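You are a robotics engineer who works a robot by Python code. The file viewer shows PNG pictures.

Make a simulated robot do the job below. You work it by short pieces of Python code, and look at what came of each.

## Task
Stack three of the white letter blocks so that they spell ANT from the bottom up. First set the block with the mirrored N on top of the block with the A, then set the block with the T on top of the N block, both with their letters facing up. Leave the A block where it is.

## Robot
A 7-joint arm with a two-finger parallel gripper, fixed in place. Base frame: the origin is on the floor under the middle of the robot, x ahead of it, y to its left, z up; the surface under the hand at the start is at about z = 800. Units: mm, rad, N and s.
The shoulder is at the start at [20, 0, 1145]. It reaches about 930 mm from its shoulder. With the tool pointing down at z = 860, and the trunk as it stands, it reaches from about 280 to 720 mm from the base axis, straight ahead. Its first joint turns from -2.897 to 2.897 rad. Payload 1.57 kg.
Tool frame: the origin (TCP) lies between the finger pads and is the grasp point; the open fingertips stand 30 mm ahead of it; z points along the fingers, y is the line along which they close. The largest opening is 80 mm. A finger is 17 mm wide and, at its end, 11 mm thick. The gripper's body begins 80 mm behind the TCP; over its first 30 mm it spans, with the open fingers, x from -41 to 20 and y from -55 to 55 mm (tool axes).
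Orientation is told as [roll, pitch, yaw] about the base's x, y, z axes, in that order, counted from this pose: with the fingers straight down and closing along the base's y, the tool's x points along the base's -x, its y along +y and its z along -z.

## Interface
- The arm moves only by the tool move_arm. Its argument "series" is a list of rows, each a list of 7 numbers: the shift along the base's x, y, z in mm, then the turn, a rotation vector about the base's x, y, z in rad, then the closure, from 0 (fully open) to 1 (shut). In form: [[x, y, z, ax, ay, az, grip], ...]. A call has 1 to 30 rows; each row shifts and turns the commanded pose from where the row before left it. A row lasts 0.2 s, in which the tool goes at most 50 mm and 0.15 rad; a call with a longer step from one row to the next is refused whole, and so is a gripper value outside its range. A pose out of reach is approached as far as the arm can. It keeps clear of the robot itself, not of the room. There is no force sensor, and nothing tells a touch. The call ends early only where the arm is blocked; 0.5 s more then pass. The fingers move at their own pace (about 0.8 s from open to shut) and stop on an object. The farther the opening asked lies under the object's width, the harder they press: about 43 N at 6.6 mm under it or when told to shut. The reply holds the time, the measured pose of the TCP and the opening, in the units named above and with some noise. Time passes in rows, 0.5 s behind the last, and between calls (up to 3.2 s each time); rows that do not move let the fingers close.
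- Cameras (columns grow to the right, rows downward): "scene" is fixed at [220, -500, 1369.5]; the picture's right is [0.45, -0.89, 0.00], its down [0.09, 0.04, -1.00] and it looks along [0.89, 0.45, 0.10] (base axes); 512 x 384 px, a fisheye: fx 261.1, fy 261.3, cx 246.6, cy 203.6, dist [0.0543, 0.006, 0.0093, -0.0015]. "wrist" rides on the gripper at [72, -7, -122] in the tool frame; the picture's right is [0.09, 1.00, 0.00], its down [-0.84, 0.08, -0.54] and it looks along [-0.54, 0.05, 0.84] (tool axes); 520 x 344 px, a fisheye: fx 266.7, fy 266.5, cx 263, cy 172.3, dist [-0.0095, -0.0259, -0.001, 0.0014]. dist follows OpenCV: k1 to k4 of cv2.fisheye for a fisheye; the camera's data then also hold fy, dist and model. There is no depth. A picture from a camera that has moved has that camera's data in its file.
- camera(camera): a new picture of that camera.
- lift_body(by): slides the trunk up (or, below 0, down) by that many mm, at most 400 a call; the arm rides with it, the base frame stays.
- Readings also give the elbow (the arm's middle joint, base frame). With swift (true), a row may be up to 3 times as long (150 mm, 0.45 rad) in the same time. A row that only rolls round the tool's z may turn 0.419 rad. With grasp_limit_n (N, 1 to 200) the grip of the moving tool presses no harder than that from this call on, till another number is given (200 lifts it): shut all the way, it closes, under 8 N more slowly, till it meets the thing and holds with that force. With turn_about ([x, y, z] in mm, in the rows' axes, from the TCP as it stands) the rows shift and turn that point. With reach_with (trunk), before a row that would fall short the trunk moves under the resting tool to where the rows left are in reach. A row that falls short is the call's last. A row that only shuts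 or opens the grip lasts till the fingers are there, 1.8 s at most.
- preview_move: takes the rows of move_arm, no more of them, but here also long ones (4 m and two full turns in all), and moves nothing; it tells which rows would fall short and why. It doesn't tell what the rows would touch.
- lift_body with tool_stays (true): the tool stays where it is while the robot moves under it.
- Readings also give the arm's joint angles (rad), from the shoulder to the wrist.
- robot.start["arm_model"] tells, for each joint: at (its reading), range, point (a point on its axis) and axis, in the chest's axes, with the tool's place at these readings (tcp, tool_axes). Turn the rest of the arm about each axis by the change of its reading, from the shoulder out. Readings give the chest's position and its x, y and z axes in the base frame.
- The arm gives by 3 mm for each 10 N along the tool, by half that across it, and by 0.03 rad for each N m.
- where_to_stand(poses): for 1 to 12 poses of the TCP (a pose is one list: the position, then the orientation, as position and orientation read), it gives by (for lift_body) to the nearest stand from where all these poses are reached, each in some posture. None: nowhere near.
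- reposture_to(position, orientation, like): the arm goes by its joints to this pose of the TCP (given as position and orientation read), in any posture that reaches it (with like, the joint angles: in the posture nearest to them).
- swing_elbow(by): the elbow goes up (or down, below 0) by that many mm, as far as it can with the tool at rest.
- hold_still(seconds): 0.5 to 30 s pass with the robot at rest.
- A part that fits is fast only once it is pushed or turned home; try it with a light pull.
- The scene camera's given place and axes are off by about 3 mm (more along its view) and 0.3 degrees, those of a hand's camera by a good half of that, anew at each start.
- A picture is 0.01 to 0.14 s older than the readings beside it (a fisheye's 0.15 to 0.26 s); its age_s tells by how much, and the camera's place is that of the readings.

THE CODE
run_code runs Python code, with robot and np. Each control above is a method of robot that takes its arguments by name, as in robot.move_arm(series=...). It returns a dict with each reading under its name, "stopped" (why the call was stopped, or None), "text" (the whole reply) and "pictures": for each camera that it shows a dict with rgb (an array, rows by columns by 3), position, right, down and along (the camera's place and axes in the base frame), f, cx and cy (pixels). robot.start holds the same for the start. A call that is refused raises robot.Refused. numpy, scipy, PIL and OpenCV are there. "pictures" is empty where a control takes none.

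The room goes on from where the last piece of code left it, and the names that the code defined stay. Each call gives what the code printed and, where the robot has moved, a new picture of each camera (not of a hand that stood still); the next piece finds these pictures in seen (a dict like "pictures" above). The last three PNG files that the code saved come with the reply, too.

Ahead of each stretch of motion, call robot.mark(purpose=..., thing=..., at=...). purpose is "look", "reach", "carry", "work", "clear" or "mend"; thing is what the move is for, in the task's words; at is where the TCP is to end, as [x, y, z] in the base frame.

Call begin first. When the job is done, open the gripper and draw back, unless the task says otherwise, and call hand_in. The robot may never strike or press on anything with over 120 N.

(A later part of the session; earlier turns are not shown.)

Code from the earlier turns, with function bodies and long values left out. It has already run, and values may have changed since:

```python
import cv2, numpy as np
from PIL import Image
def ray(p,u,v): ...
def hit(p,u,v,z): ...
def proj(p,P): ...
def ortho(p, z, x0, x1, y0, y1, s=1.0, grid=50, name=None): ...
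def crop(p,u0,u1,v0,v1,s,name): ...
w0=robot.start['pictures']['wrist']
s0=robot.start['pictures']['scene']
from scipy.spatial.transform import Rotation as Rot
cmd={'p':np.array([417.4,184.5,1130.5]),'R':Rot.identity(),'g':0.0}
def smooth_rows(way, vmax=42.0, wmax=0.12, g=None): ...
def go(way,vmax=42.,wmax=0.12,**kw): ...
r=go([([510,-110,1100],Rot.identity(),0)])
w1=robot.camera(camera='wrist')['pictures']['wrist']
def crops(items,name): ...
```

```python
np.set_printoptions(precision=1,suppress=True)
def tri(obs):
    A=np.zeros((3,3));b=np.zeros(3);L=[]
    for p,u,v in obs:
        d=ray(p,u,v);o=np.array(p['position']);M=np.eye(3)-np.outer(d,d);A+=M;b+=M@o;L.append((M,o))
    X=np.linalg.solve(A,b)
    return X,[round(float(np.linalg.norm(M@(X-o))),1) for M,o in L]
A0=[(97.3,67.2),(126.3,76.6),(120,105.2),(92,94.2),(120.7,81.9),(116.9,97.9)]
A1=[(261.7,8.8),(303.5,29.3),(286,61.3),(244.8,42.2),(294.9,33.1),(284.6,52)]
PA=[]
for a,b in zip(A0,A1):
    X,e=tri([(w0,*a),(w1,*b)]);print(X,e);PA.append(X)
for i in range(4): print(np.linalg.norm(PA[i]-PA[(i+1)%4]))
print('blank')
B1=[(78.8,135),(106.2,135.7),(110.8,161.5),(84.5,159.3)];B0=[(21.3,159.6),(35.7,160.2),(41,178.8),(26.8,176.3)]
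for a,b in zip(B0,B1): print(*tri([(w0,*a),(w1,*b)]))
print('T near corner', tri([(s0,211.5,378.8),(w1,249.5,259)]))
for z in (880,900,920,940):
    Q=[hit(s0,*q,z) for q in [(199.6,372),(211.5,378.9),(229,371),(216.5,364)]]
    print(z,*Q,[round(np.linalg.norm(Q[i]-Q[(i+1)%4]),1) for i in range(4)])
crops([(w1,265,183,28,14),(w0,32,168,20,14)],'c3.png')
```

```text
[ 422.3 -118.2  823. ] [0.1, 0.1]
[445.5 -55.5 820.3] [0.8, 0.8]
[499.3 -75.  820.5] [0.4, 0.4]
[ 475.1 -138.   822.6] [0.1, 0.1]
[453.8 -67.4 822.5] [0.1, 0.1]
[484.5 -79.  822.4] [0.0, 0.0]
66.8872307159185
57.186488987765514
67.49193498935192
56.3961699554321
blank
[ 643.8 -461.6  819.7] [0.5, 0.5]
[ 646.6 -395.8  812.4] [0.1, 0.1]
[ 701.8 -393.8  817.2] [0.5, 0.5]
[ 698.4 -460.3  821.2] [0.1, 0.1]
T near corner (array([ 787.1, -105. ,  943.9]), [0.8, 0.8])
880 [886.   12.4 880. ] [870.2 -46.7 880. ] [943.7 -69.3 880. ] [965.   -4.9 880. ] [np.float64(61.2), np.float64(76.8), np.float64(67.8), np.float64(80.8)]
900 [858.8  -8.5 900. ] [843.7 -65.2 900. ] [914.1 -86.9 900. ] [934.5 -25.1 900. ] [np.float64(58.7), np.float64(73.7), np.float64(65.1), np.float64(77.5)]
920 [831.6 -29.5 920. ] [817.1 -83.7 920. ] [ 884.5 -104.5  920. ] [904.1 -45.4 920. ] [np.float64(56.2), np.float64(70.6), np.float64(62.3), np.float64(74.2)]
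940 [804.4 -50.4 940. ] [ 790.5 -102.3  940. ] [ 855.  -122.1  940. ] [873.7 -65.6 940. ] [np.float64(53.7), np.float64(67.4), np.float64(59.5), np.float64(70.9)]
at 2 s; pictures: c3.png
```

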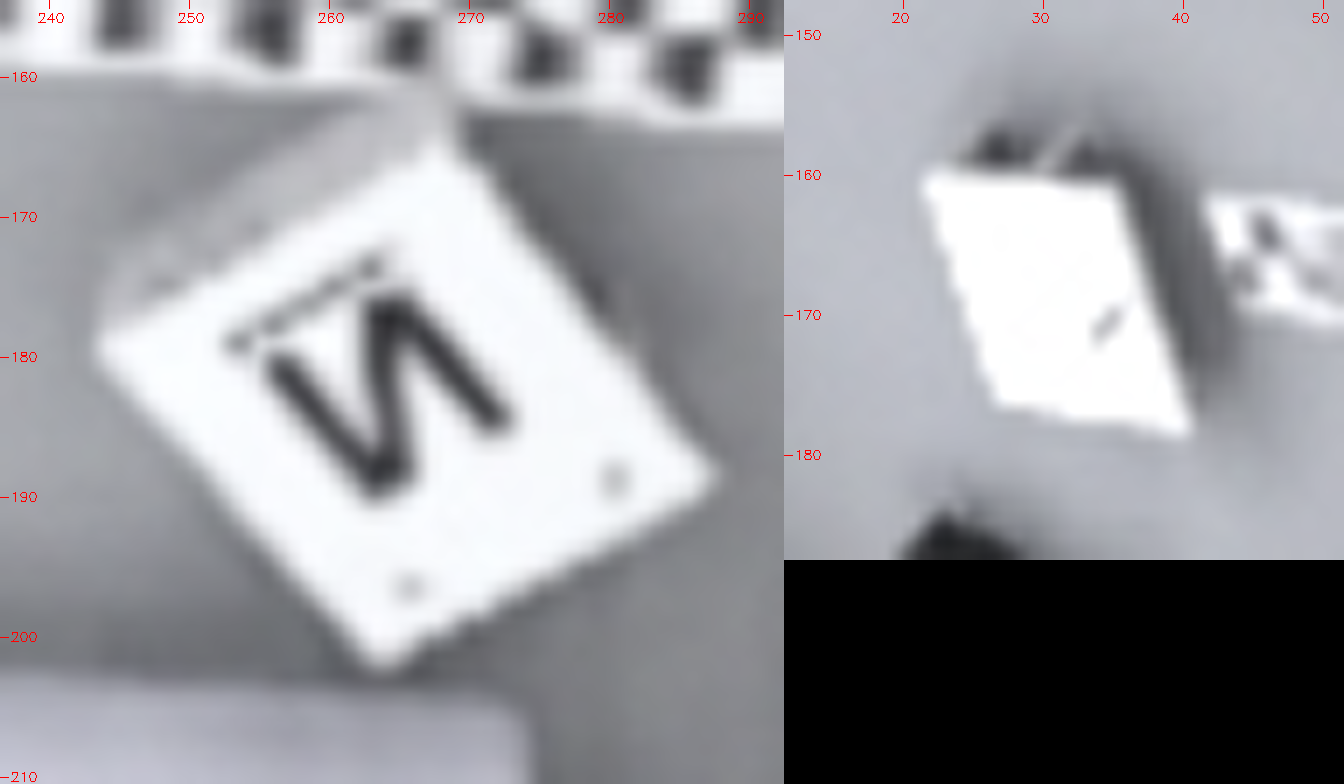

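```python
N1=[(243,179.5),(268,164.3),(288.3,188.5),(263.8,203)]
for z in (815,822,830):
    Q=[hit(w1,*q,z) for q in N1]
    print(z,*Q,[round(float(np.linalg.norm(Q[i]-Q[(i+1)%4])),1) for i in range(4)],np.mean(Q,0))
# table height by matching orthos of w0 and w1 on the strip
def gray(im): return cv2.cvtColor(im,cv2.COLOR_RGB2GRAY).astype(float)
for nm,(x0,x1,y0,y1) in {'strip':(645,700,-370,-220),'strip2':(645,700,-160,-105),'disc':(605,660,70,100)}.items():
    out=[]
    for z in range(770,830,2):
        a=gray(ortho(w0,z,x0,x1,y0,y1,2,grid=0));b=gray(ortho(w1,z,x0,x1,y0,y1,2,grid=0))
        out.append((round(np.corrcoef(a.ravel(),b.ravel())[0,1],3),z))
    print(nm,sorted(out)[-4:])
print('N wall foot', [hit(w1,*q,z) for q in [(244.5,173),(267.5,159.5)] for z in (790,795,800)])
print('platform', hit(w1,274.5,205,795), hit(w1,181,200,795))
for z in (900,910,920,930): print(z,hit(w1,278.5,248.5,z),hit(w1,278,245,z),hit(w1,166,242,z), hit(w1,250.5,250.5,z), hit(w1,270.3,255,z), hit(s0,204,380,z),hit(s0,228.5,377.5,z))
print(robot.where_to_stand(poses=[[715,-85,815,0,0,0.9]])['text'])
print(robot.where_to_stand(poses=[[826,-89,935,0,0,0]])['text'])
```

```text
815 [ 719.6 -126.2  815. ] [682.8 -83.6 815. ] [732.4 -39.9 815. ] [771.8 -82.7 815. ] [56.3, 66.1, 58.2, 67.9] [726.7 -83.1 815. ]
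822 [ 714.8 -126.   822. ] [678.6 -84.1 822. ] [727.4 -41.1 822. ] [766.1 -83.3 822. ] [55.3, 65.0, 57.2, 66.7] [721.7 -83.6 822. ]
830 [ 709.3 -125.8  830. ] [673.9 -84.7 830. ] [721.6 -42.6 830. ] [759.6 -83.9 830. ] [54.2, 63.7, 56.1, 65.4] [716.1 -84.3 830. ]
strip [(np.float64(0.166), 796), (np.float64(0.186), 798), (np.float64(0.189), 802), (np.float64(0.195), 800)]
strip2 [(np.float64(0.705), 794), (np.float64(0.855), 800), (np.float64(0.874), 796), (np.float64(0.929), 798)]
disc [(np.float64(0.905), 806), (np.float64(0.944), 800), (np.float64(0.946), 804), (np.float64(0.961), 802)]
N wall foot [array([ 721.3, -124.8,  790. ]), array([ 718.1, -124.6,  795. ]), array([ 714.8, -124.5,  800. ]), array([687.4, -83.6, 790. ]), array([684.6, -84. , 795. ]), array([681.7, -84.3, 800. ])]
platform [791.5 -58.5 795. ] [ 798.7 -256.3  795. ]
900 [807.7 -52.7 900. ] [798.1 -54.9 900. ] [ 818.  -263.3  900. ] [ 818.  -103.1  900. ] [827.7 -65.5 900. ] [825.9 -49.3 900. ] [ 877.6 -106.4  900. ]
910 [796.3 -54.7 910. ] [787.  -56.8 910. ] [ 806.2 -258.7  910. ] [ 806.2 -103.5  910. ] [815.6 -67.1 910. ] [813.  -58.9 910. ] [ 863.6 -114.8  910. ]
920 [784.8 -56.6 920. ] [775.8 -58.6 920. ] [ 794.5 -254.   920. ] [ 794.5 -103.8  920. ] [803.6 -68.6 920. ] [800.1 -68.5 920. ] [ 849.6 -123.1  920. ]
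930 [773.4 -58.5 930. ] [764.7 -60.5 930. ] [ 782.7 -249.4  930. ] [ 782.7 -104.2  930. ] [791.5 -70.1 930. ] [787.2 -78.1 930. ] [ 835.6 -131.5  930. ]
by: None
by: None
at 2 s; pictures: scene, wrist
```

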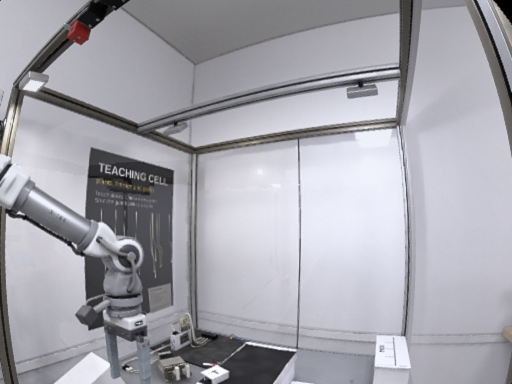

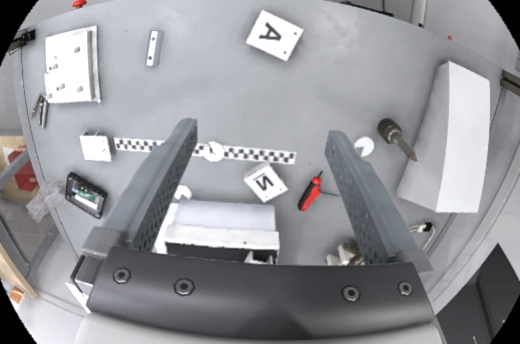

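```python
def ori(yaw,tilt): return Rot.from_euler('z',yaw)*Rot.from_euler('y',-tilt)
def zax(R): return R.apply([0,0,-1.])
def tcp_from_tip(tip,R): return np.array(tip,float)-30*zax(R)
# camera in the hand, from the readings
Rm=Rot.from_euler('xyz',r['orientation']); pm=np.array(r['position'])
camrel={k:Rm.inv().apply(w1[k]) for k in ('right','down','along')}; camrel['position']=np.array([-72,-7,122.])
def virt(p,R):
    d=dict(w1)
    for k in ('right','down','along'): d[k]=R.apply(camrel[k])
    d['position']=np.array(p)+R.apply(camrel['position']); return d
Tc=np.array([[785,-106,944],[799,-55,944],[868,-70,944],[849,-126,944]],float)
Nc=np.array([hit(w1,*q,822) for q in N1])
RN=ori(0.71,np.radians(20))
im=w1['rgb'].copy(); im=cv2.resize(im,None,fx=2,fy=2)
for back,up,col in [(100,0,(255,0,0)),(130,0,(0,255,0)),(100,60,(0,0,255)),(170,0,(255,255,0))]:
    p=tcp_from_tip([721,-84,807],RN)-back*zax(RN)+[0,0,up]
    v=virt(p,RN); print(p)
    for C in (Tc,Nc): cv2.polylines(im,[np.int32(proj(v,C)*2)],True,col,1)
Image.fromarray(im).save('c1.png')
def prev(way):
    rows=[];pp=cmd['p'];pr=cmd['R']
    for p,R,g in way:
        p=np.array(p,float); rows.append([*map(float,p-pp),*map(float,(R*pr.inv()).as_rotvec()),g]);pp=p;pr=R
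    print(robot.preview_move(series=rows)['text'])
RA=ori(1.21,np.radians(20)); RT=ori(-0.3,np.radians(38))
gN=tcp_from_tip([721,-84,807],RN)
prev([(gN-130*zax(RN),RN,0),(gN,RN,0),(gN+[-20,0,70],RN,0),(tcp_from_tip([460,-97,880],RA),RA,0),(tcp_from_tip([460,-97,831],RA),RA,0),(tcp_from_tip([460,-97,900],RA),RA,0),
 (tcp_from_tip([760,-70,1010],RT),RT,0),(tcp_from_tip([830,-89,928],RT),RT,0),(tcp_from_tip([820,-89,980],RT),RT,0),(tcp_from_tip([460,-97,920],RT),RT,0),(tcp_from_tip([460,-97,855],RT),RT,0)])
```

```text
[ 687.3 -113.   929.2]
[ 679.5 -119.7  957.4]
[ 687.3 -113.   989.2]
[ 669.1 -128.6  994.9]
every row is in reach
at 2 s; pictures: scene, wrist, c1.png
```

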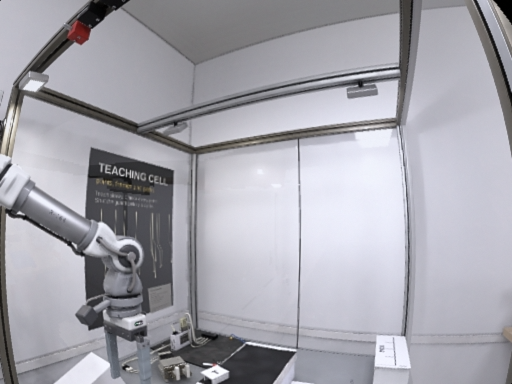

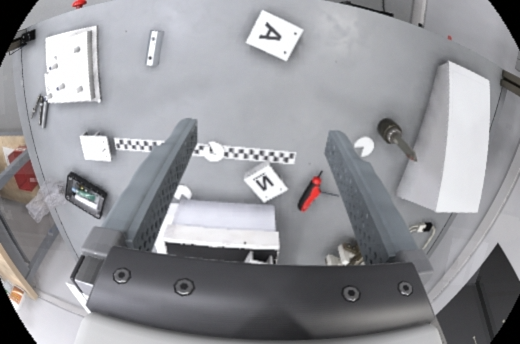

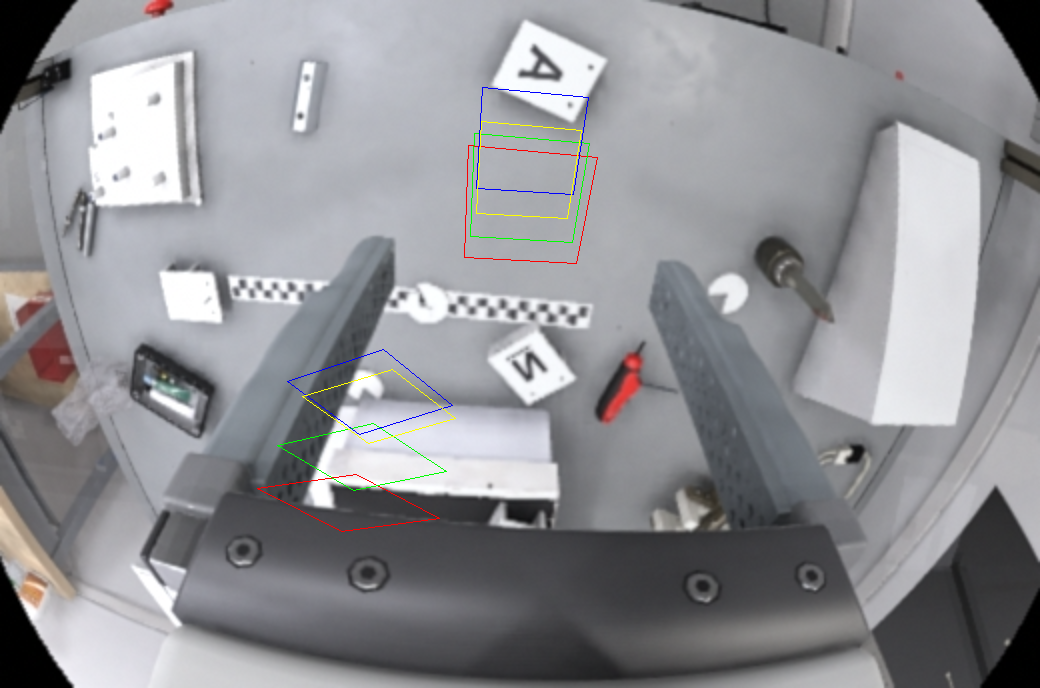

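```python
robot.mark(purpose='reach',thing='block with the mirrored N',at=[float(x) for x in gN])
pre=gN-135*zax(RN)
r=go([(pre,RN,0)],wmax=0.11)
w2=robot.camera(camera='wrist')['pictures']['wrist']
Image.fromarray(w2['rgb']).resize((1560,1032),Image.LANCZOS).save('wb.png')
crops([(w2,265,95,50,7),(w2,185,225,50,7)],'c1.png')
```

```text
clock: 4.6
position: [677.4, -118.5, 961.6]
orientation: [0.0, -0.347, 0.709]
width: 79.9
joint angles: [0.38, 0.974, 0.199, 1.154, 0.169, 0.836, -1.093]
elbow: [314.6, -110.0, 1320.0]
joints allow a turn about the tool's z of: [4.538, -2.443]
trunk travel left (down, up): [-325.0, 155.0]
chest position: [-0.4, -0.0, 1145.9]
chest axes: [[1.0, 0.0, 0.0], [0.0, 1.0, -0.0001], [0.0, 0.0001, 1.0]] STOPPED: None
at 5 s; pictures: scene, wrist, wb.png, c1.png
```

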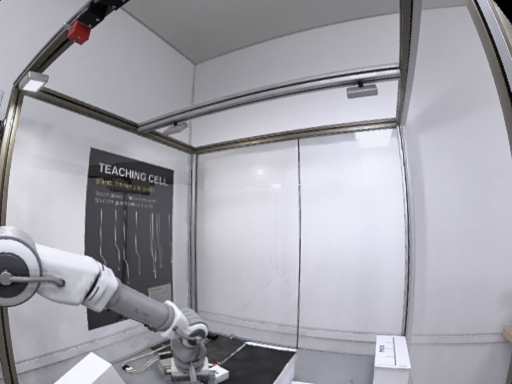

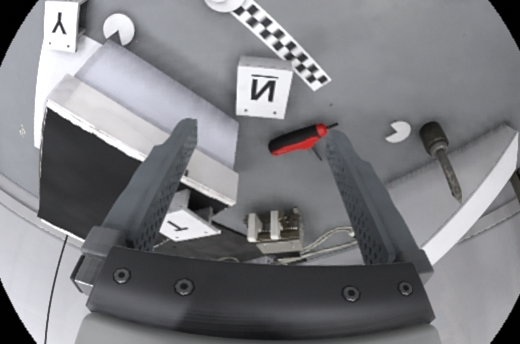

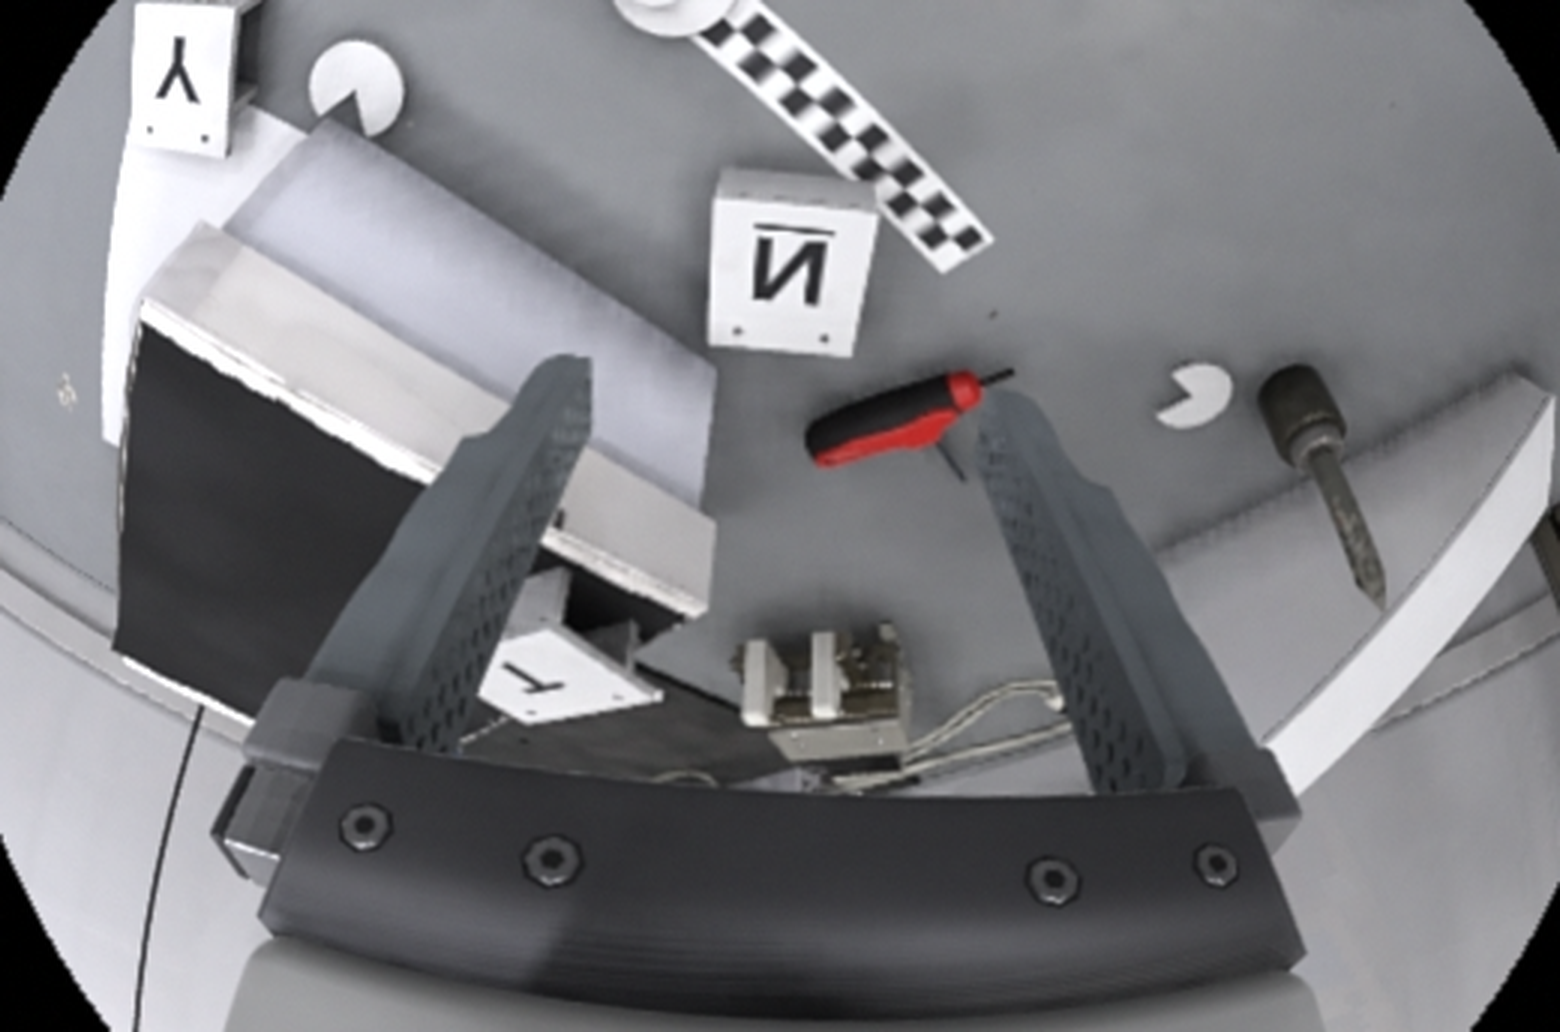

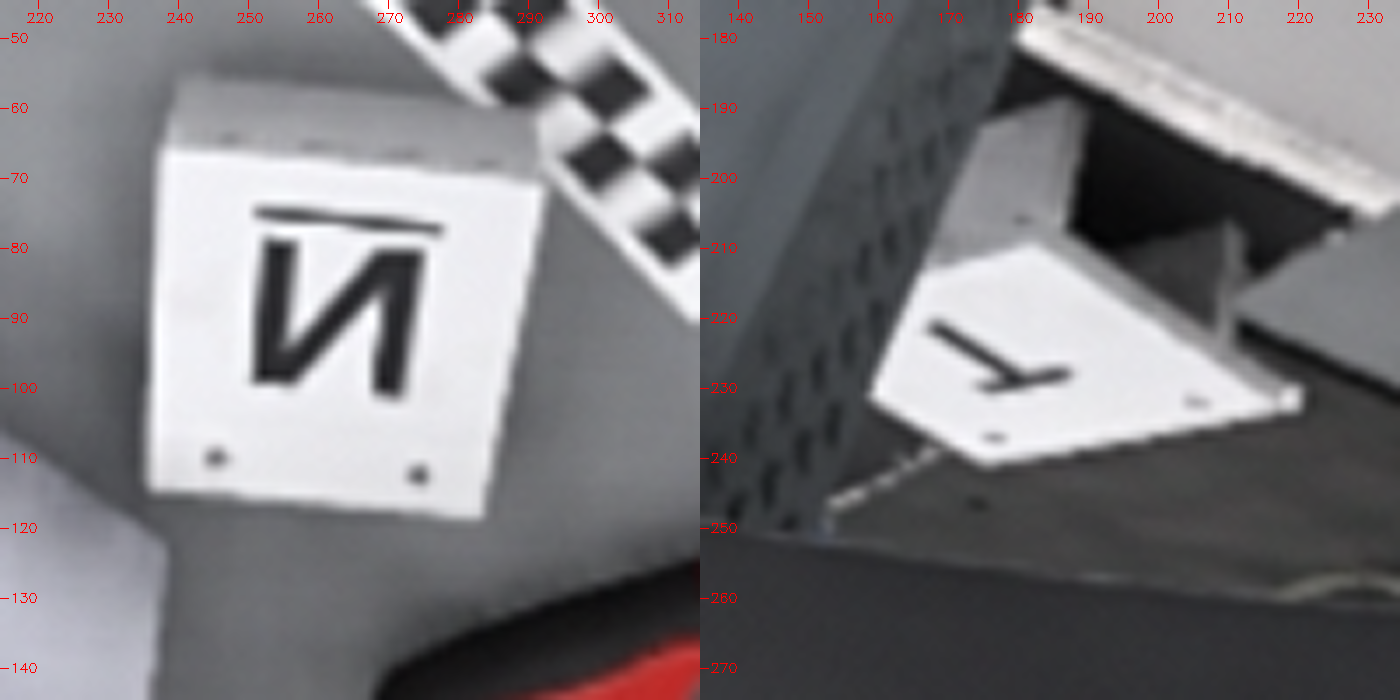

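```python
N2=[(237.2,65.7),(292.4,70.8),(283.6,118.5),(235.4,114.6)]
for a,b in zip(N1,N2): print(*tri([(w1,*a),(w2,*b)]))
print('dots',*tri([(w1,265.8,196.4),(w2,245.4,110)]),*tri([(w1,280.4,188.8),(w2,274.4,112.5)]))
for z in (820,823,826,829):
    Q=[hit(w2,*q,z) for q in N2]
    e=(Q[3]-Q[0])+(Q[2]-Q[1]); f=(Q[1]-Q[0])+(Q[2]-Q[3])
    print(z,*Q,[round(float(np.linalg.norm(Q[i]-Q[(i+1)%4])),1) for i in range(4)],np.mean(Q,0),np.degrees(np.arctan2(e[1],e[0])),np.degrees(np.arctan2(f[1],f[0]))-90)
print('wall foot',[hit(w2,240,55,z) for z in (794,798,802)])
print('T')
print('near',*tri([(s0,211.5,378.6),(w2,182.5,209)]))
print('left',*tri([(s0,199.8,372),(w2,220,233)]))
print('far',*tri([(s0,216.5,364.3),(w2,175,241.3)]))
print('letter joint',*tri([(s0,213.8,370.6),(w2,181,229)]))
print('foot1',*tri([(w1,251,250.5),(w2,188,188.8)]))
print('foot2',*tri([(w1,270.3,255),(w2,210.5,206.5)]),*tri([(s0,204,380),(w2,210.5,206.5),(w1,270.3,255)]))
print('hole',*tri([(w1,244.5,242.4),(w2,186,172.5)]))
print('plat corner',*tri([(w1,278.5,231),(w2,238.5,174)]),*tri([(w1,279,246),(w2,236,202)]),*tri([(w1,274.5,205),(w2,238.3,122.5)]))
ortho(w2,944,740,900,-170,-10,5,grid=20,name='o1.png')
crops([(w2,205,200,45,12)],'c2.png')
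```

```text
[ 713.6 -125.8  824.3] [0.4, 0.4]
[679.  -83.8 822.3] [0.6, 0.6]
[728.8 -40.8 820.8] [0.4, 0.4]
[764.2 -83.5 823.4] [0.6, 0.6]
dots [749.5 -80.9 823.4] [0.8, 0.8] [729.3 -55.7 822.7] [0.4, 0.4]
820 [ 716.1 -124.2  820. ] [680.4 -82.3 820. ] [729.6 -40.  820. ] [765.9 -82.2 820. ] [55.1, 64.9, 55.6, 65.2] [723.  -82.2 820. ] 40.41691091210988 40.61121462934554
823 [ 714.6 -125.2  823. ] [679.3 -83.8 823. ] [727.9 -42.  823. ] [763.8 -83.6 823. ] [54.4, 64.1, 54.9, 64.4] [721.4 -83.6 823. ] 40.41691091210987 40.61121462934551
826 [ 713.1 -126.1  826. ] [678.3 -85.2 826. ] [726.2 -44.  826. ] [761.7 -85.1 826. ] [53.7, 63.2, 54.2, 63.6] [719.8 -85.1 826. ] 40.416910912109834 40.61121462934551
829 [ 711.6 -127.   829. ] [677.3 -86.7 829. ] [724.6 -46.  829. ] [759.5 -86.5 829. ] [53.0, 62.4, 53.5, 62.7] [718.2 -86.6 829. ] 40.41691091210984 40.61121462934554
wall foot [array([ 716.8, -123.4,  794. ]), array([ 715. , -124.5,  798. ]), array([ 713.2, -125.6,  802. ])]
T
near [ 769.6 -116.7  957. ] [0.3, 0.3]
left [781.2 -69.6 957.3] [0.5, 0.5]
far [857.  -76.8 949.8] [0.2, 0.2]
letter joint [821.3 -89.9 949.2] [0.4, 0.4]
foot1 [ 795.7 -103.1  919.4] [0.4, 0.4]
foot2 [805.7 -68.6 919.1] [0.7, 0.7] [802.1 -69.2 920.7] [2.1, 2.0, 0.6]
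hole [ 782.1 -115.2  913.8] [0.5, 0.5]
plat corner [781.2 -55.5 882. ] [0.8, 0.8] [780.  -56.3 918.6] [0.1, 0.1] [790.7 -58.7 795.8] [0.1, 0.1]
at 5 s; pictures: o1.png, c2.png
```

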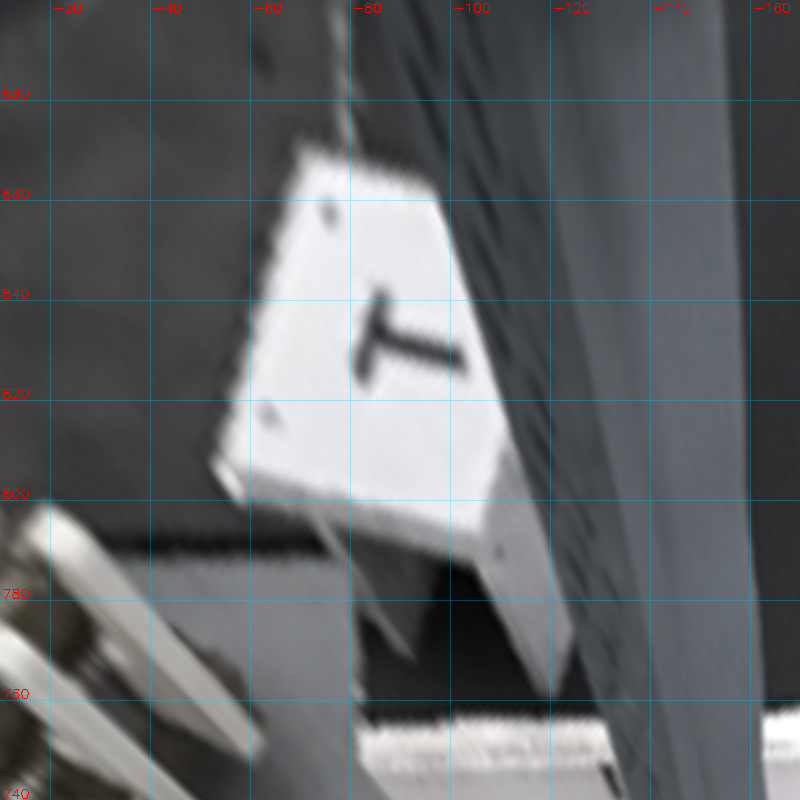

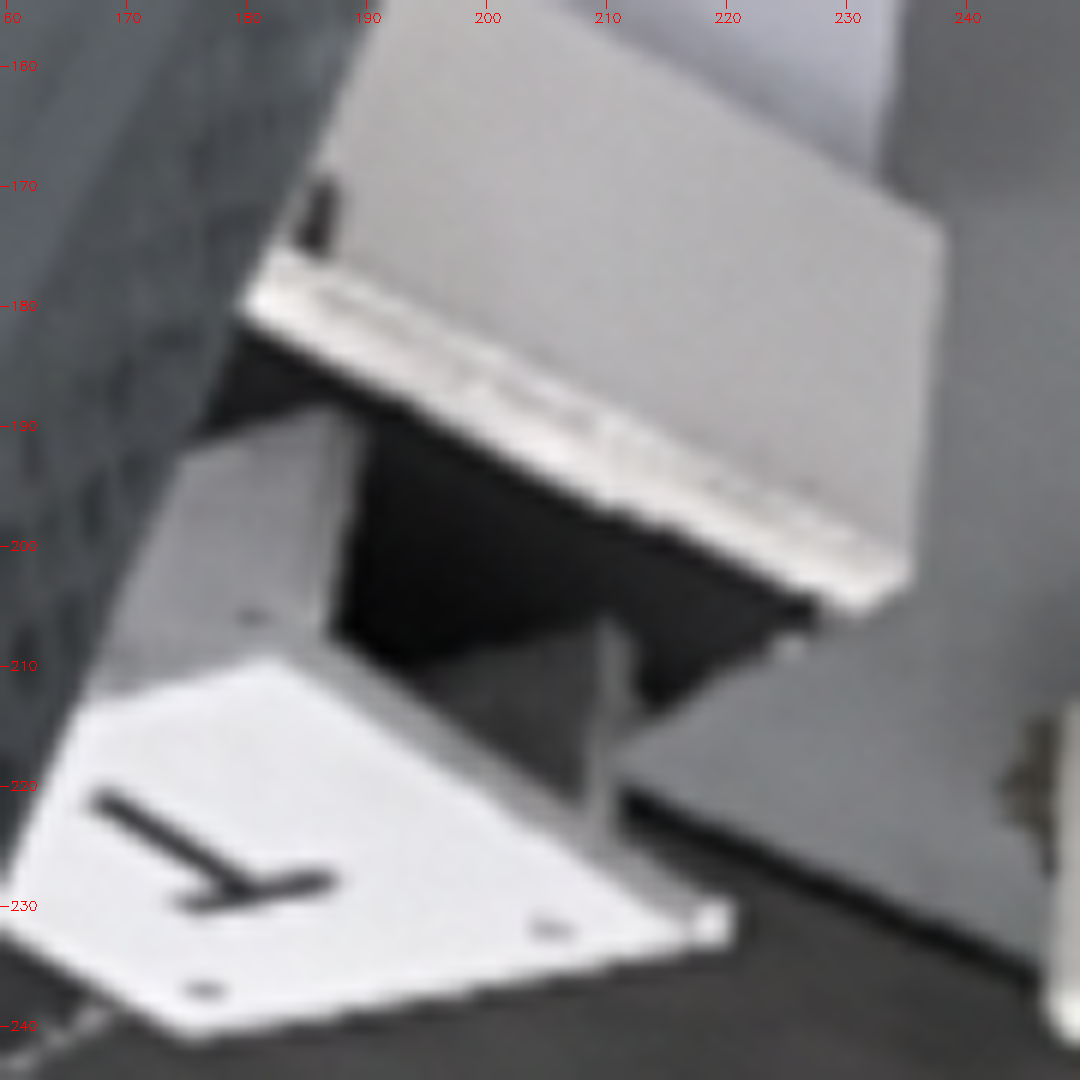

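```python
print(w2['position'], virt(cmd['p'],cmd['R'])['position'])
RN=ori(0.707,np.radians(20))
uN=np.array([np.cos(0.707),np.sin(0.707),0])
tipN=np.array([721.4,-83.4,807])+3*uN
gN=tcp_from_tip(tipN,RN); print(gN)
robot.mark(purpose='reach',thing='block with the mirrored N',at=[float(x) for x in gN])
r=go([(gN,RN,0)],vmax=30)
w3=robot.camera(camera='wrist')['pictures']['wrist']
Image.fromarray(w3['rgb']).resize((1560,1032),Image.LANCZOS).save('wb.png')
print(w3['position'], virt(cmd['p'],cmd['R'])['position'])
```

```text
[ 599.6 -196.2 1053.9] [ 599.8 -197.4 1052.1]
[715.9 -88.1 835.2]
clock: 6.3
position: [714.9, -88.2, 836.1]
orientation: [0.0, -0.348, 0.707]
width: 79.9
joint angles: [0.293, 1.288, 0.188, 0.906, 0.152, 0.757, -1.066]
elbow: [361.4, -97.5, 1214.6]
joints allow a turn about the tool's z of: [4.363, -2.269]
trunk travel left (down, up): [-325.0, 155.0]
chest position: [-0.4, -0.0, 1145.9]
chest axes: [[1.0, 0.0, 0.0001], [0.0, 1.0, 0.0], [-0.0001, 0.0, 1.0]] STOPPED: None
[ 638.2 -164.7  925.8] [ 637.3 -164.5  925.2]
at 6 s; pictures: scene, wrist, wb.png
```

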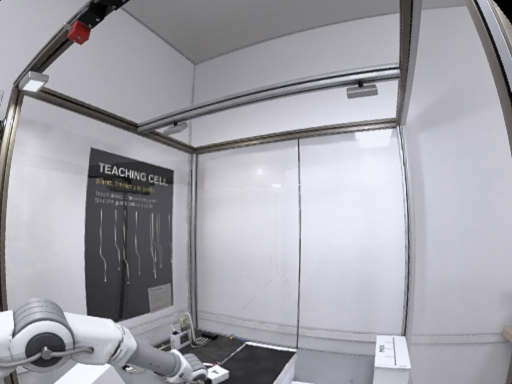

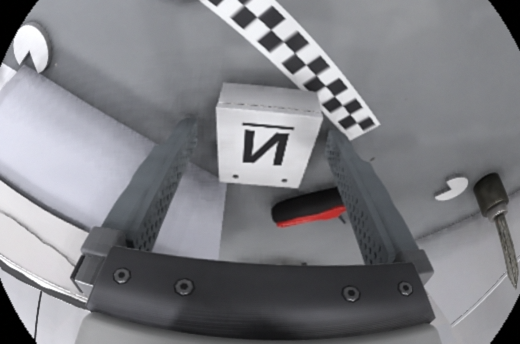

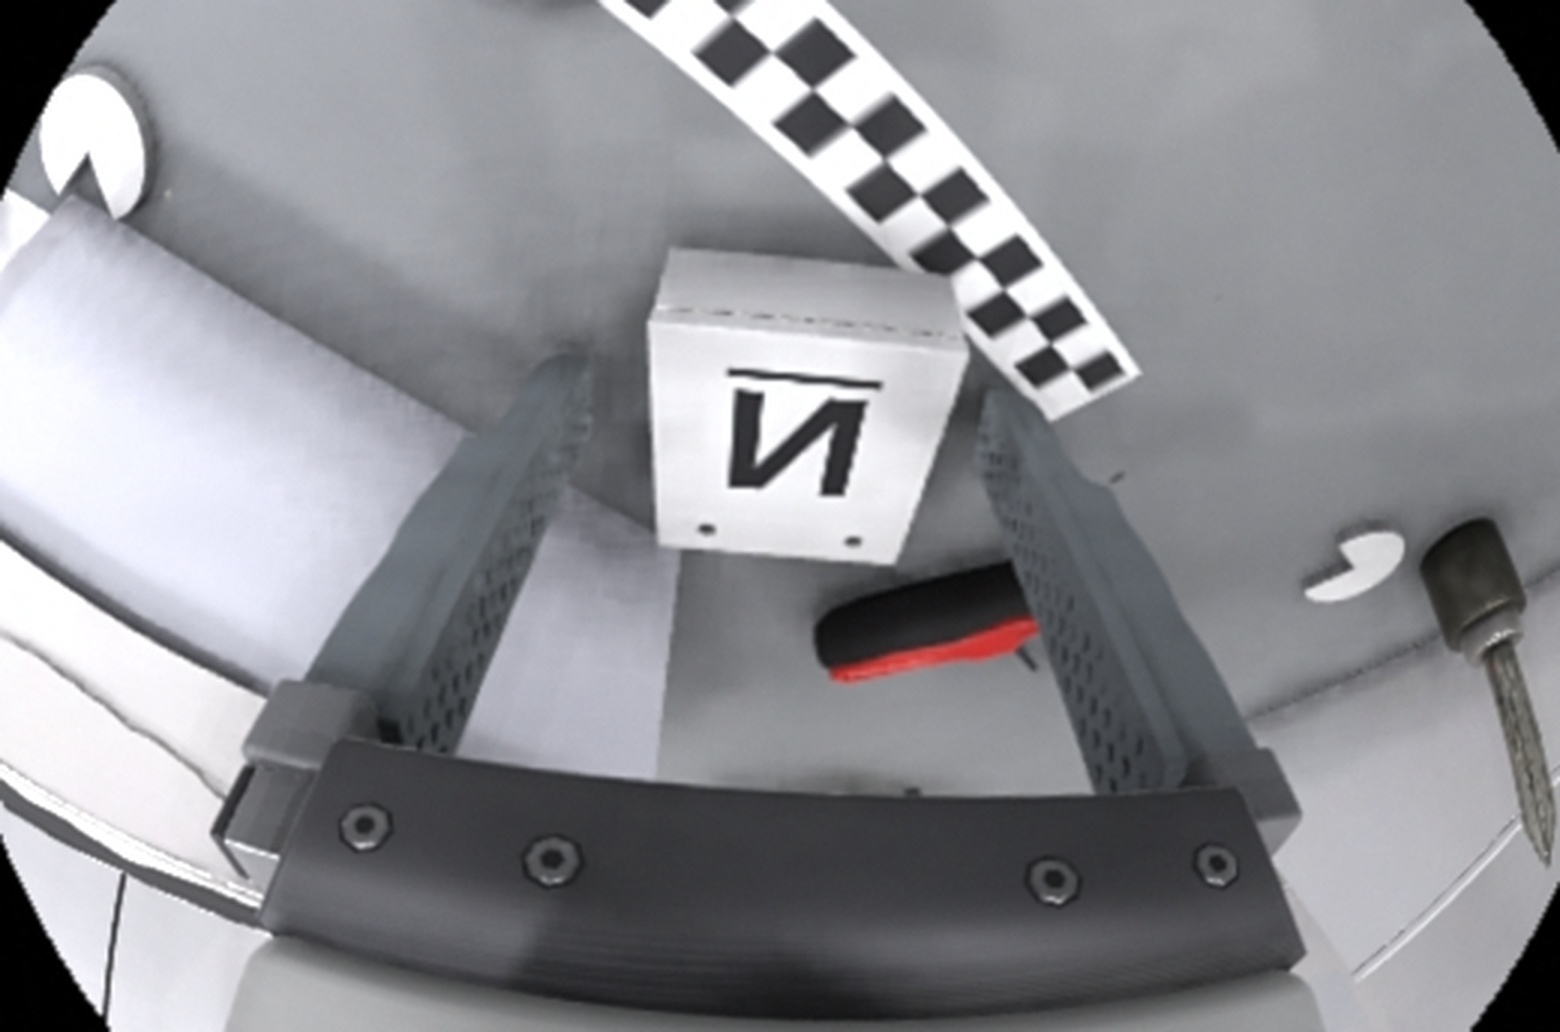

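```python
N3=[(216,107),(322.7,117.7),(297.8,187.7),(219.3,181.3)]
for a,b,c in zip(N1,N2,N3): print(*tri([(w2,*b),(w3,*c)]), hit(w3,*c,823))
print(hit(w3,223.5,82.3,798))
r=robot.move_arm(series=[[0,0,0,0,0,0,1.0]],grasp_limit_n=25); cmd['g']=1.0; print(r['text'])
w4=robot.camera(camera='wrist')['pictures']['wrist']
crops([(w3,265,140,70,5),(w4,265,140,70,5)],'c1.png')
```

```text
[ 714.3 -125.2  823.5] [0.2, 0.2] [ 714.6 -124.8  823. ]
[679.1 -84.5 824.5] [0.3, 0.3] [680.1 -83.3 823. ]
[728.5 -42.3 823. ] [0.7, 0.7] [729.2 -42.6 823. ]
[764.  -83.5 822.7] [0.1, 0.1] [763.7 -83.8 823. ]
[ 715.8 -123.6  798. ]
clock: 7.7
position: [715.7, -87.7, 834.7]
orientation: [0.0, -0.348, 0.707]
width: 52.8
joint angles: [0.293, 1.288, 0.188, 0.904, 0.152, 0.757, -1.065]
elbow: [364.9, -93.6, 1215.5]
joints allow a turn about the tool's z of: [4.363, -2.269]
trunk travel left (down, up): [-325.0, 155.0]
chest position: [-0.4, -0.0, 1145.9]
chest axes: [[1.0, 0.0, 0.0], [0.0, 1.0, 0.0], [0.0, 0.0, 1.0]]
at 8 s; pictures: scene, wrist, c1.png
```

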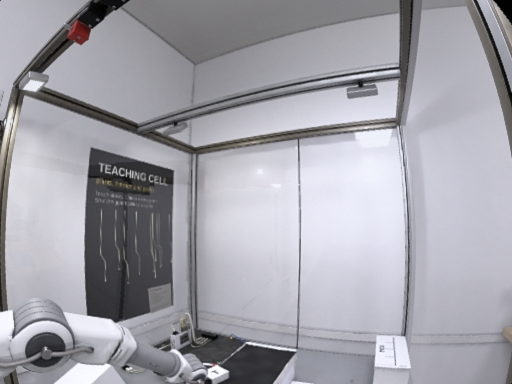

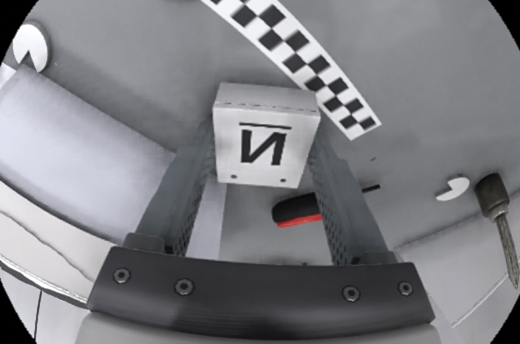

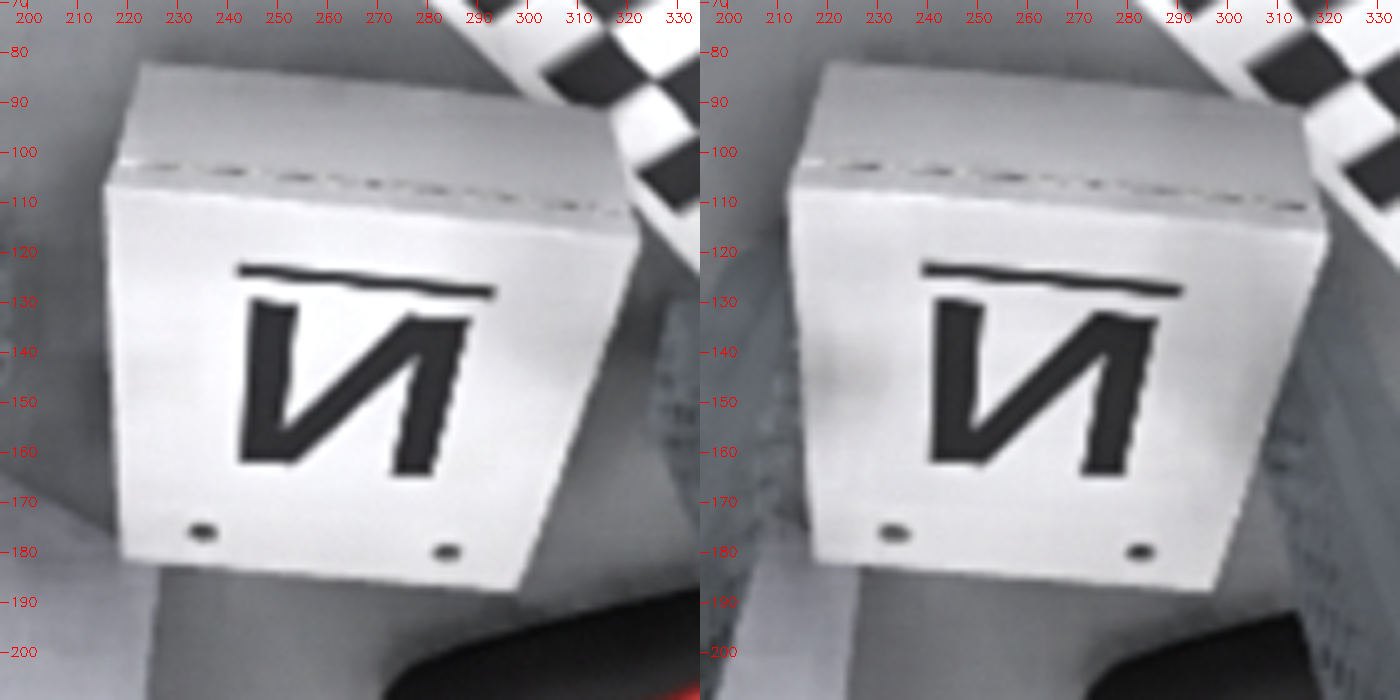

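```python
def rectpose(Q):
    # corners: bottom-right, bottom-left, top-left, top-right of the letter
    Q=np.array(Q); e=(Q[3]-Q[0])+(Q[2]-Q[1]); f=(Q[1]-Q[0])+(Q[2]-Q[3])
    a1=np.arctan2(e[1],e[0]); a2=np.arctan2(f[1],f[0])-np.pi/2; a2=(a2-a1+np.pi)%(2*np.pi)-np.pi+a1
    print('centre',Q.mean(0),'up',round(np.degrees(a1),1),round(np.degrees(a2),1),'sides',[round(float(np.linalg.norm(Q[i]-Q[(i+1)%4])),1) for i in range(4)])
    return Q.mean(0),(a1+a2)/2
cA,aA=rectpose([hit(w1,*A1[i],823) for i in (3,0,1,2)])
rectpose([hit(w0,*A0[i],823) for i in (3,0,1,2)])
N4=[(212.2,106.5),(320.2,116.7),(297,187.8),(217.2,181.3)]
cN,aN=rectpose([hit(w4,*c,823) for c in N4])
offN=Rot.from_euler('z',-aN).apply(gN-cN); print(offN)
RA=ori(0.707+aA-aN,np.radians(20))
pA=cA+[0,0,25]+Rot.from_euler('z',aA).apply(offN); print(pA)
robot.mark(purpose='carry',thing='block with the mirrored N',at=[float(x) for x in pA])
r=go([(gN+[-4,-3,30],RN,1),(gN+[-40,-8,70],ori(0.78,np.radians(20)),1),(pA+[25,0,62],RA,1),(pA+[0,0,50],RA,1)],vmax=36,wmax=0.1)
w5=robot.camera(camera='wrist')['pictures']['wrist']
crops([(w5,265,110,100,6)],'c1.png')
```

```text
centre [460.5 -96.8 823. ] up 69.2 69.4 sides [56.3, 67.0, 55.8, 66.9]
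centre [460.1 -95.9 823. ] up 70.5 70.3 sides [56.2, 67.4, 58.0, 68.5]
centre [722.7 -84.4 823. ] up 40.4 40.0 sides [54.3, 64.2, 54.5, 64.1]
[-7.6  1.6 12.2]
[ 456.3 -103.3  860.2]
clock: 10.2
position: [455.9, -101.7, 910.8]
orientation: [-0.001, -0.354, 1.219]
width: 52.8
joint angles: [0.77, 0.731, 0.457, 1.965, 0.106, 0.524, -1.728]
elbow: [220.2, -175.4, 1392.5]
joints allow a turn about the tool's z of: [5.585, -2.269]
trunk travel left (down, up): [-325.0, 155.0]
chest position: [-0.3, -0.0, 1144.3]
chest axes: [[1.0, 0.0, 0.0], [0.0, 1.0, 0.0], [0.0, 0.0, 1.0]] STOPPED: None
at 10 s; pictures: scene, wrist, c1.png
```

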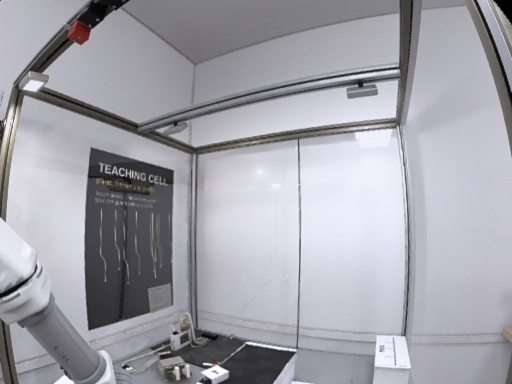

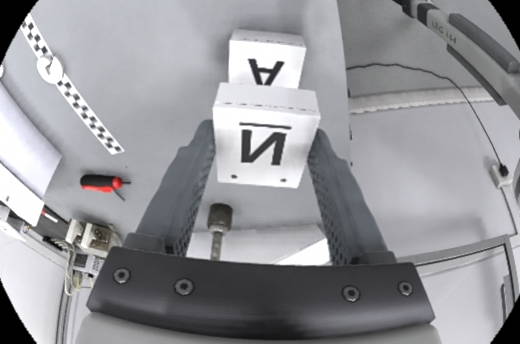

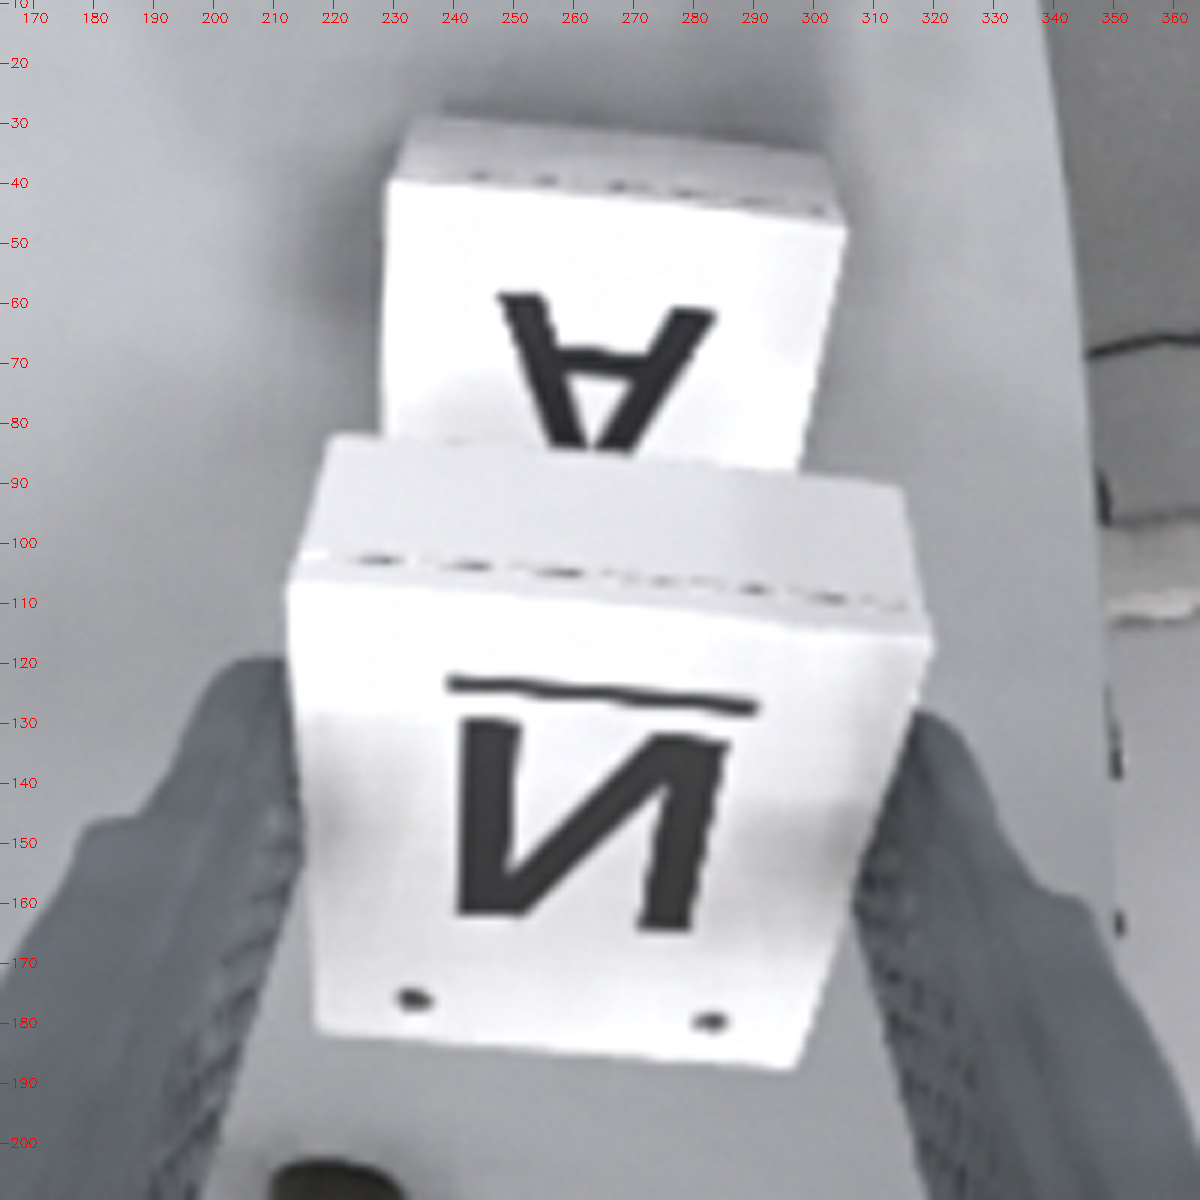

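```python
a0,a1=hit(w5,229,39.3,823),hit(w5,305.7,47,823)
print(a0,a1,np.linalg.norm(a1-a0),np.degrees(np.arctan2(*(a1-a0)[1::-1]))-90)
print(*tri([(w1,*A1[3]),(w5,229,39.3)]),*tri([(w1,*A1[0]),(w5,305.7,47)]))
print('side',hit(w5,228,80,823),hit(w5,298,86,823), 'foot',hit(w5,233.5,28.5,798),hit(w5,302,35.5,798))
rr=robot.camera(camera='wrist'); w5b=rr['pictures']['wrist']; print(rr['text']); print(w5['position'],w5b['position'],virt(cmd['p'],cmd['R'])['position'])
# held block: same camera-relative place as in w4
def tocam(p,P): Q=np.array(P)-p['position']; return np.array([Q@p['right'],Q@p['down'],Q@p['along']])
def fromcam(p,c): return p['position']+c[0]*p['right']+c[1]*p['down']+c[2]*p['along']
Ncam=[tocam(w4,hit(w4,*c,823)) for c in N4]
H=[fromcam(w5,c) for c in Ncam]; print(*H); rectpose(H)
uA=np.array([np.cos(aA),np.sin(aA),0]); vA=np.array([-np.sin(aA),np.cos(aA),0])
d=(H[0]+H[1])/2-(a0+a1)/2; print('N edge minus A edge: up',d@uA,'side',d@vA,'z',d[2])
```

```text
[ 474.9 -137.6  823. ] [ 423.5 -118.2  823. ] 54.97369910651401 69.32165185167489
[ 474.8 -137.9  823.7] [0.1, 0.1] [ 422.8 -118.3  823.3] [0.7, 0.7]
side [ 487.7 -103.7  823. ] [435.5 -84.7 823. ] foot [ 475.2 -136.2  798. ] [ 424.2 -116.9  798. ]
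taken
[ 425.3 -206.7 1000.6] [ 425.3 -206.7 1000.6] [ 424.7 -208.3 1000.2]
[ 474.2 -134.9  898.6] [ 423.4 -115.8  898.7] [445.6 -55.6 899.1] [496.6 -74.8 899. ]
centre [460.  -95.3 898.8] up 69.7 69.3 sides [54.3, 64.2, 54.5, 64.1]
N edge minus A edge: up 2.2181317560942144 side 1.2404181689826992 z 75.6336650643209
at 10 s; pictures: none, as the robot has not moved
```

```python
for nm,(pa,pb) in {'w2w3':(w2,w3),'w1w2':(w1,w2),'w1w3':(w1,w3)}.items():
    out=[]
    for z in np.arange(792,806,0.5):
        a=gray(ortho(pa,z,655,678,-150,-100,3,grid=0));b=gray(ortho(pb,z,655,678,-150,-100,3,grid=0))
        a2=gray(ortho(pa,z,655,690,-70,-25,3,grid=0));b2=gray(ortho(pb,z,655,690,-70,-25,3,grid=0))
        out.append((round(float(np.corrcoef(np.r_[a.ravel(),a2.ravel()],np.r_[b.ravel(),b2.ravel()])[0,1]),3),float(z)))
    print(nm,sorted(out)[-4:])
print(*tri([(w2,240,55),(w3,223.5,82.3)]))
```

```text
w2w3 [(0.757, 800.5), (0.759, 799.0), (0.759, 800.0), (0.76, 799.5)]
w1w2 [(0.909, 800.5), (0.912, 799.0), (0.915, 800.0), (0.916, 799.5)]
w1w3 [(0.697, 798.5), (0.7, 800.0), (0.706, 799.0), (0.707, 799.5)]
[ 712.3 -125.8  803.7] [0.3, 0.3]
at 10 s; pictures: none, as the robot has not moved
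```

```python
pA2=pA-0.8*vA+0.3*uA; pA2[2]=858.2
robot.mark(purpose='carry',thing='block with the mirrored N',at=[float(x) for x in pA2])
def rows_to(pts,g):
    rows=[];pp=cmd['p']
    for p in pts:
        p=np.array(p,float); rows.append([*map(float,p-pp),0,0,0,g]);pp=p
    r=robot.move_arm(series=rows); cmd['p']=pp; cmd['g']=g; print(r['text'],r['stopped']); return r
r=rows_to([pA2+[0,0,h] for h in (40,24,12,5,2,0)],1.0)
rr=robot.camera(camera='wrist'); w6=rr['pictures']['wrist']
crops([(w6,265,120,80,8)],'c1.png')
```

```text
clock: 11.8
position: [457.9, -102.7, 858.3]
orientation: [0.001, -0.352, 1.218]
width: 52.8
joint angles: [0.749, 0.859, 0.428, 1.941, 0.077, 0.428, -1.742]
elbow: [243.8, -187.3, 1356.5]
joints allow a turn about the tool's z of: [5.585, -2.269]
trunk travel left (down, up): [-325.0, 155.0]
chest position: [-0.3, -0.0, 1144.4]
chest axes: [[1.0, 0.0, 0.0001], [0.0, 1.0, 0.0], [-0.0001, 0.0, 1.0]] None
at 12 s; pictures: scene, wrist, c1.png
```

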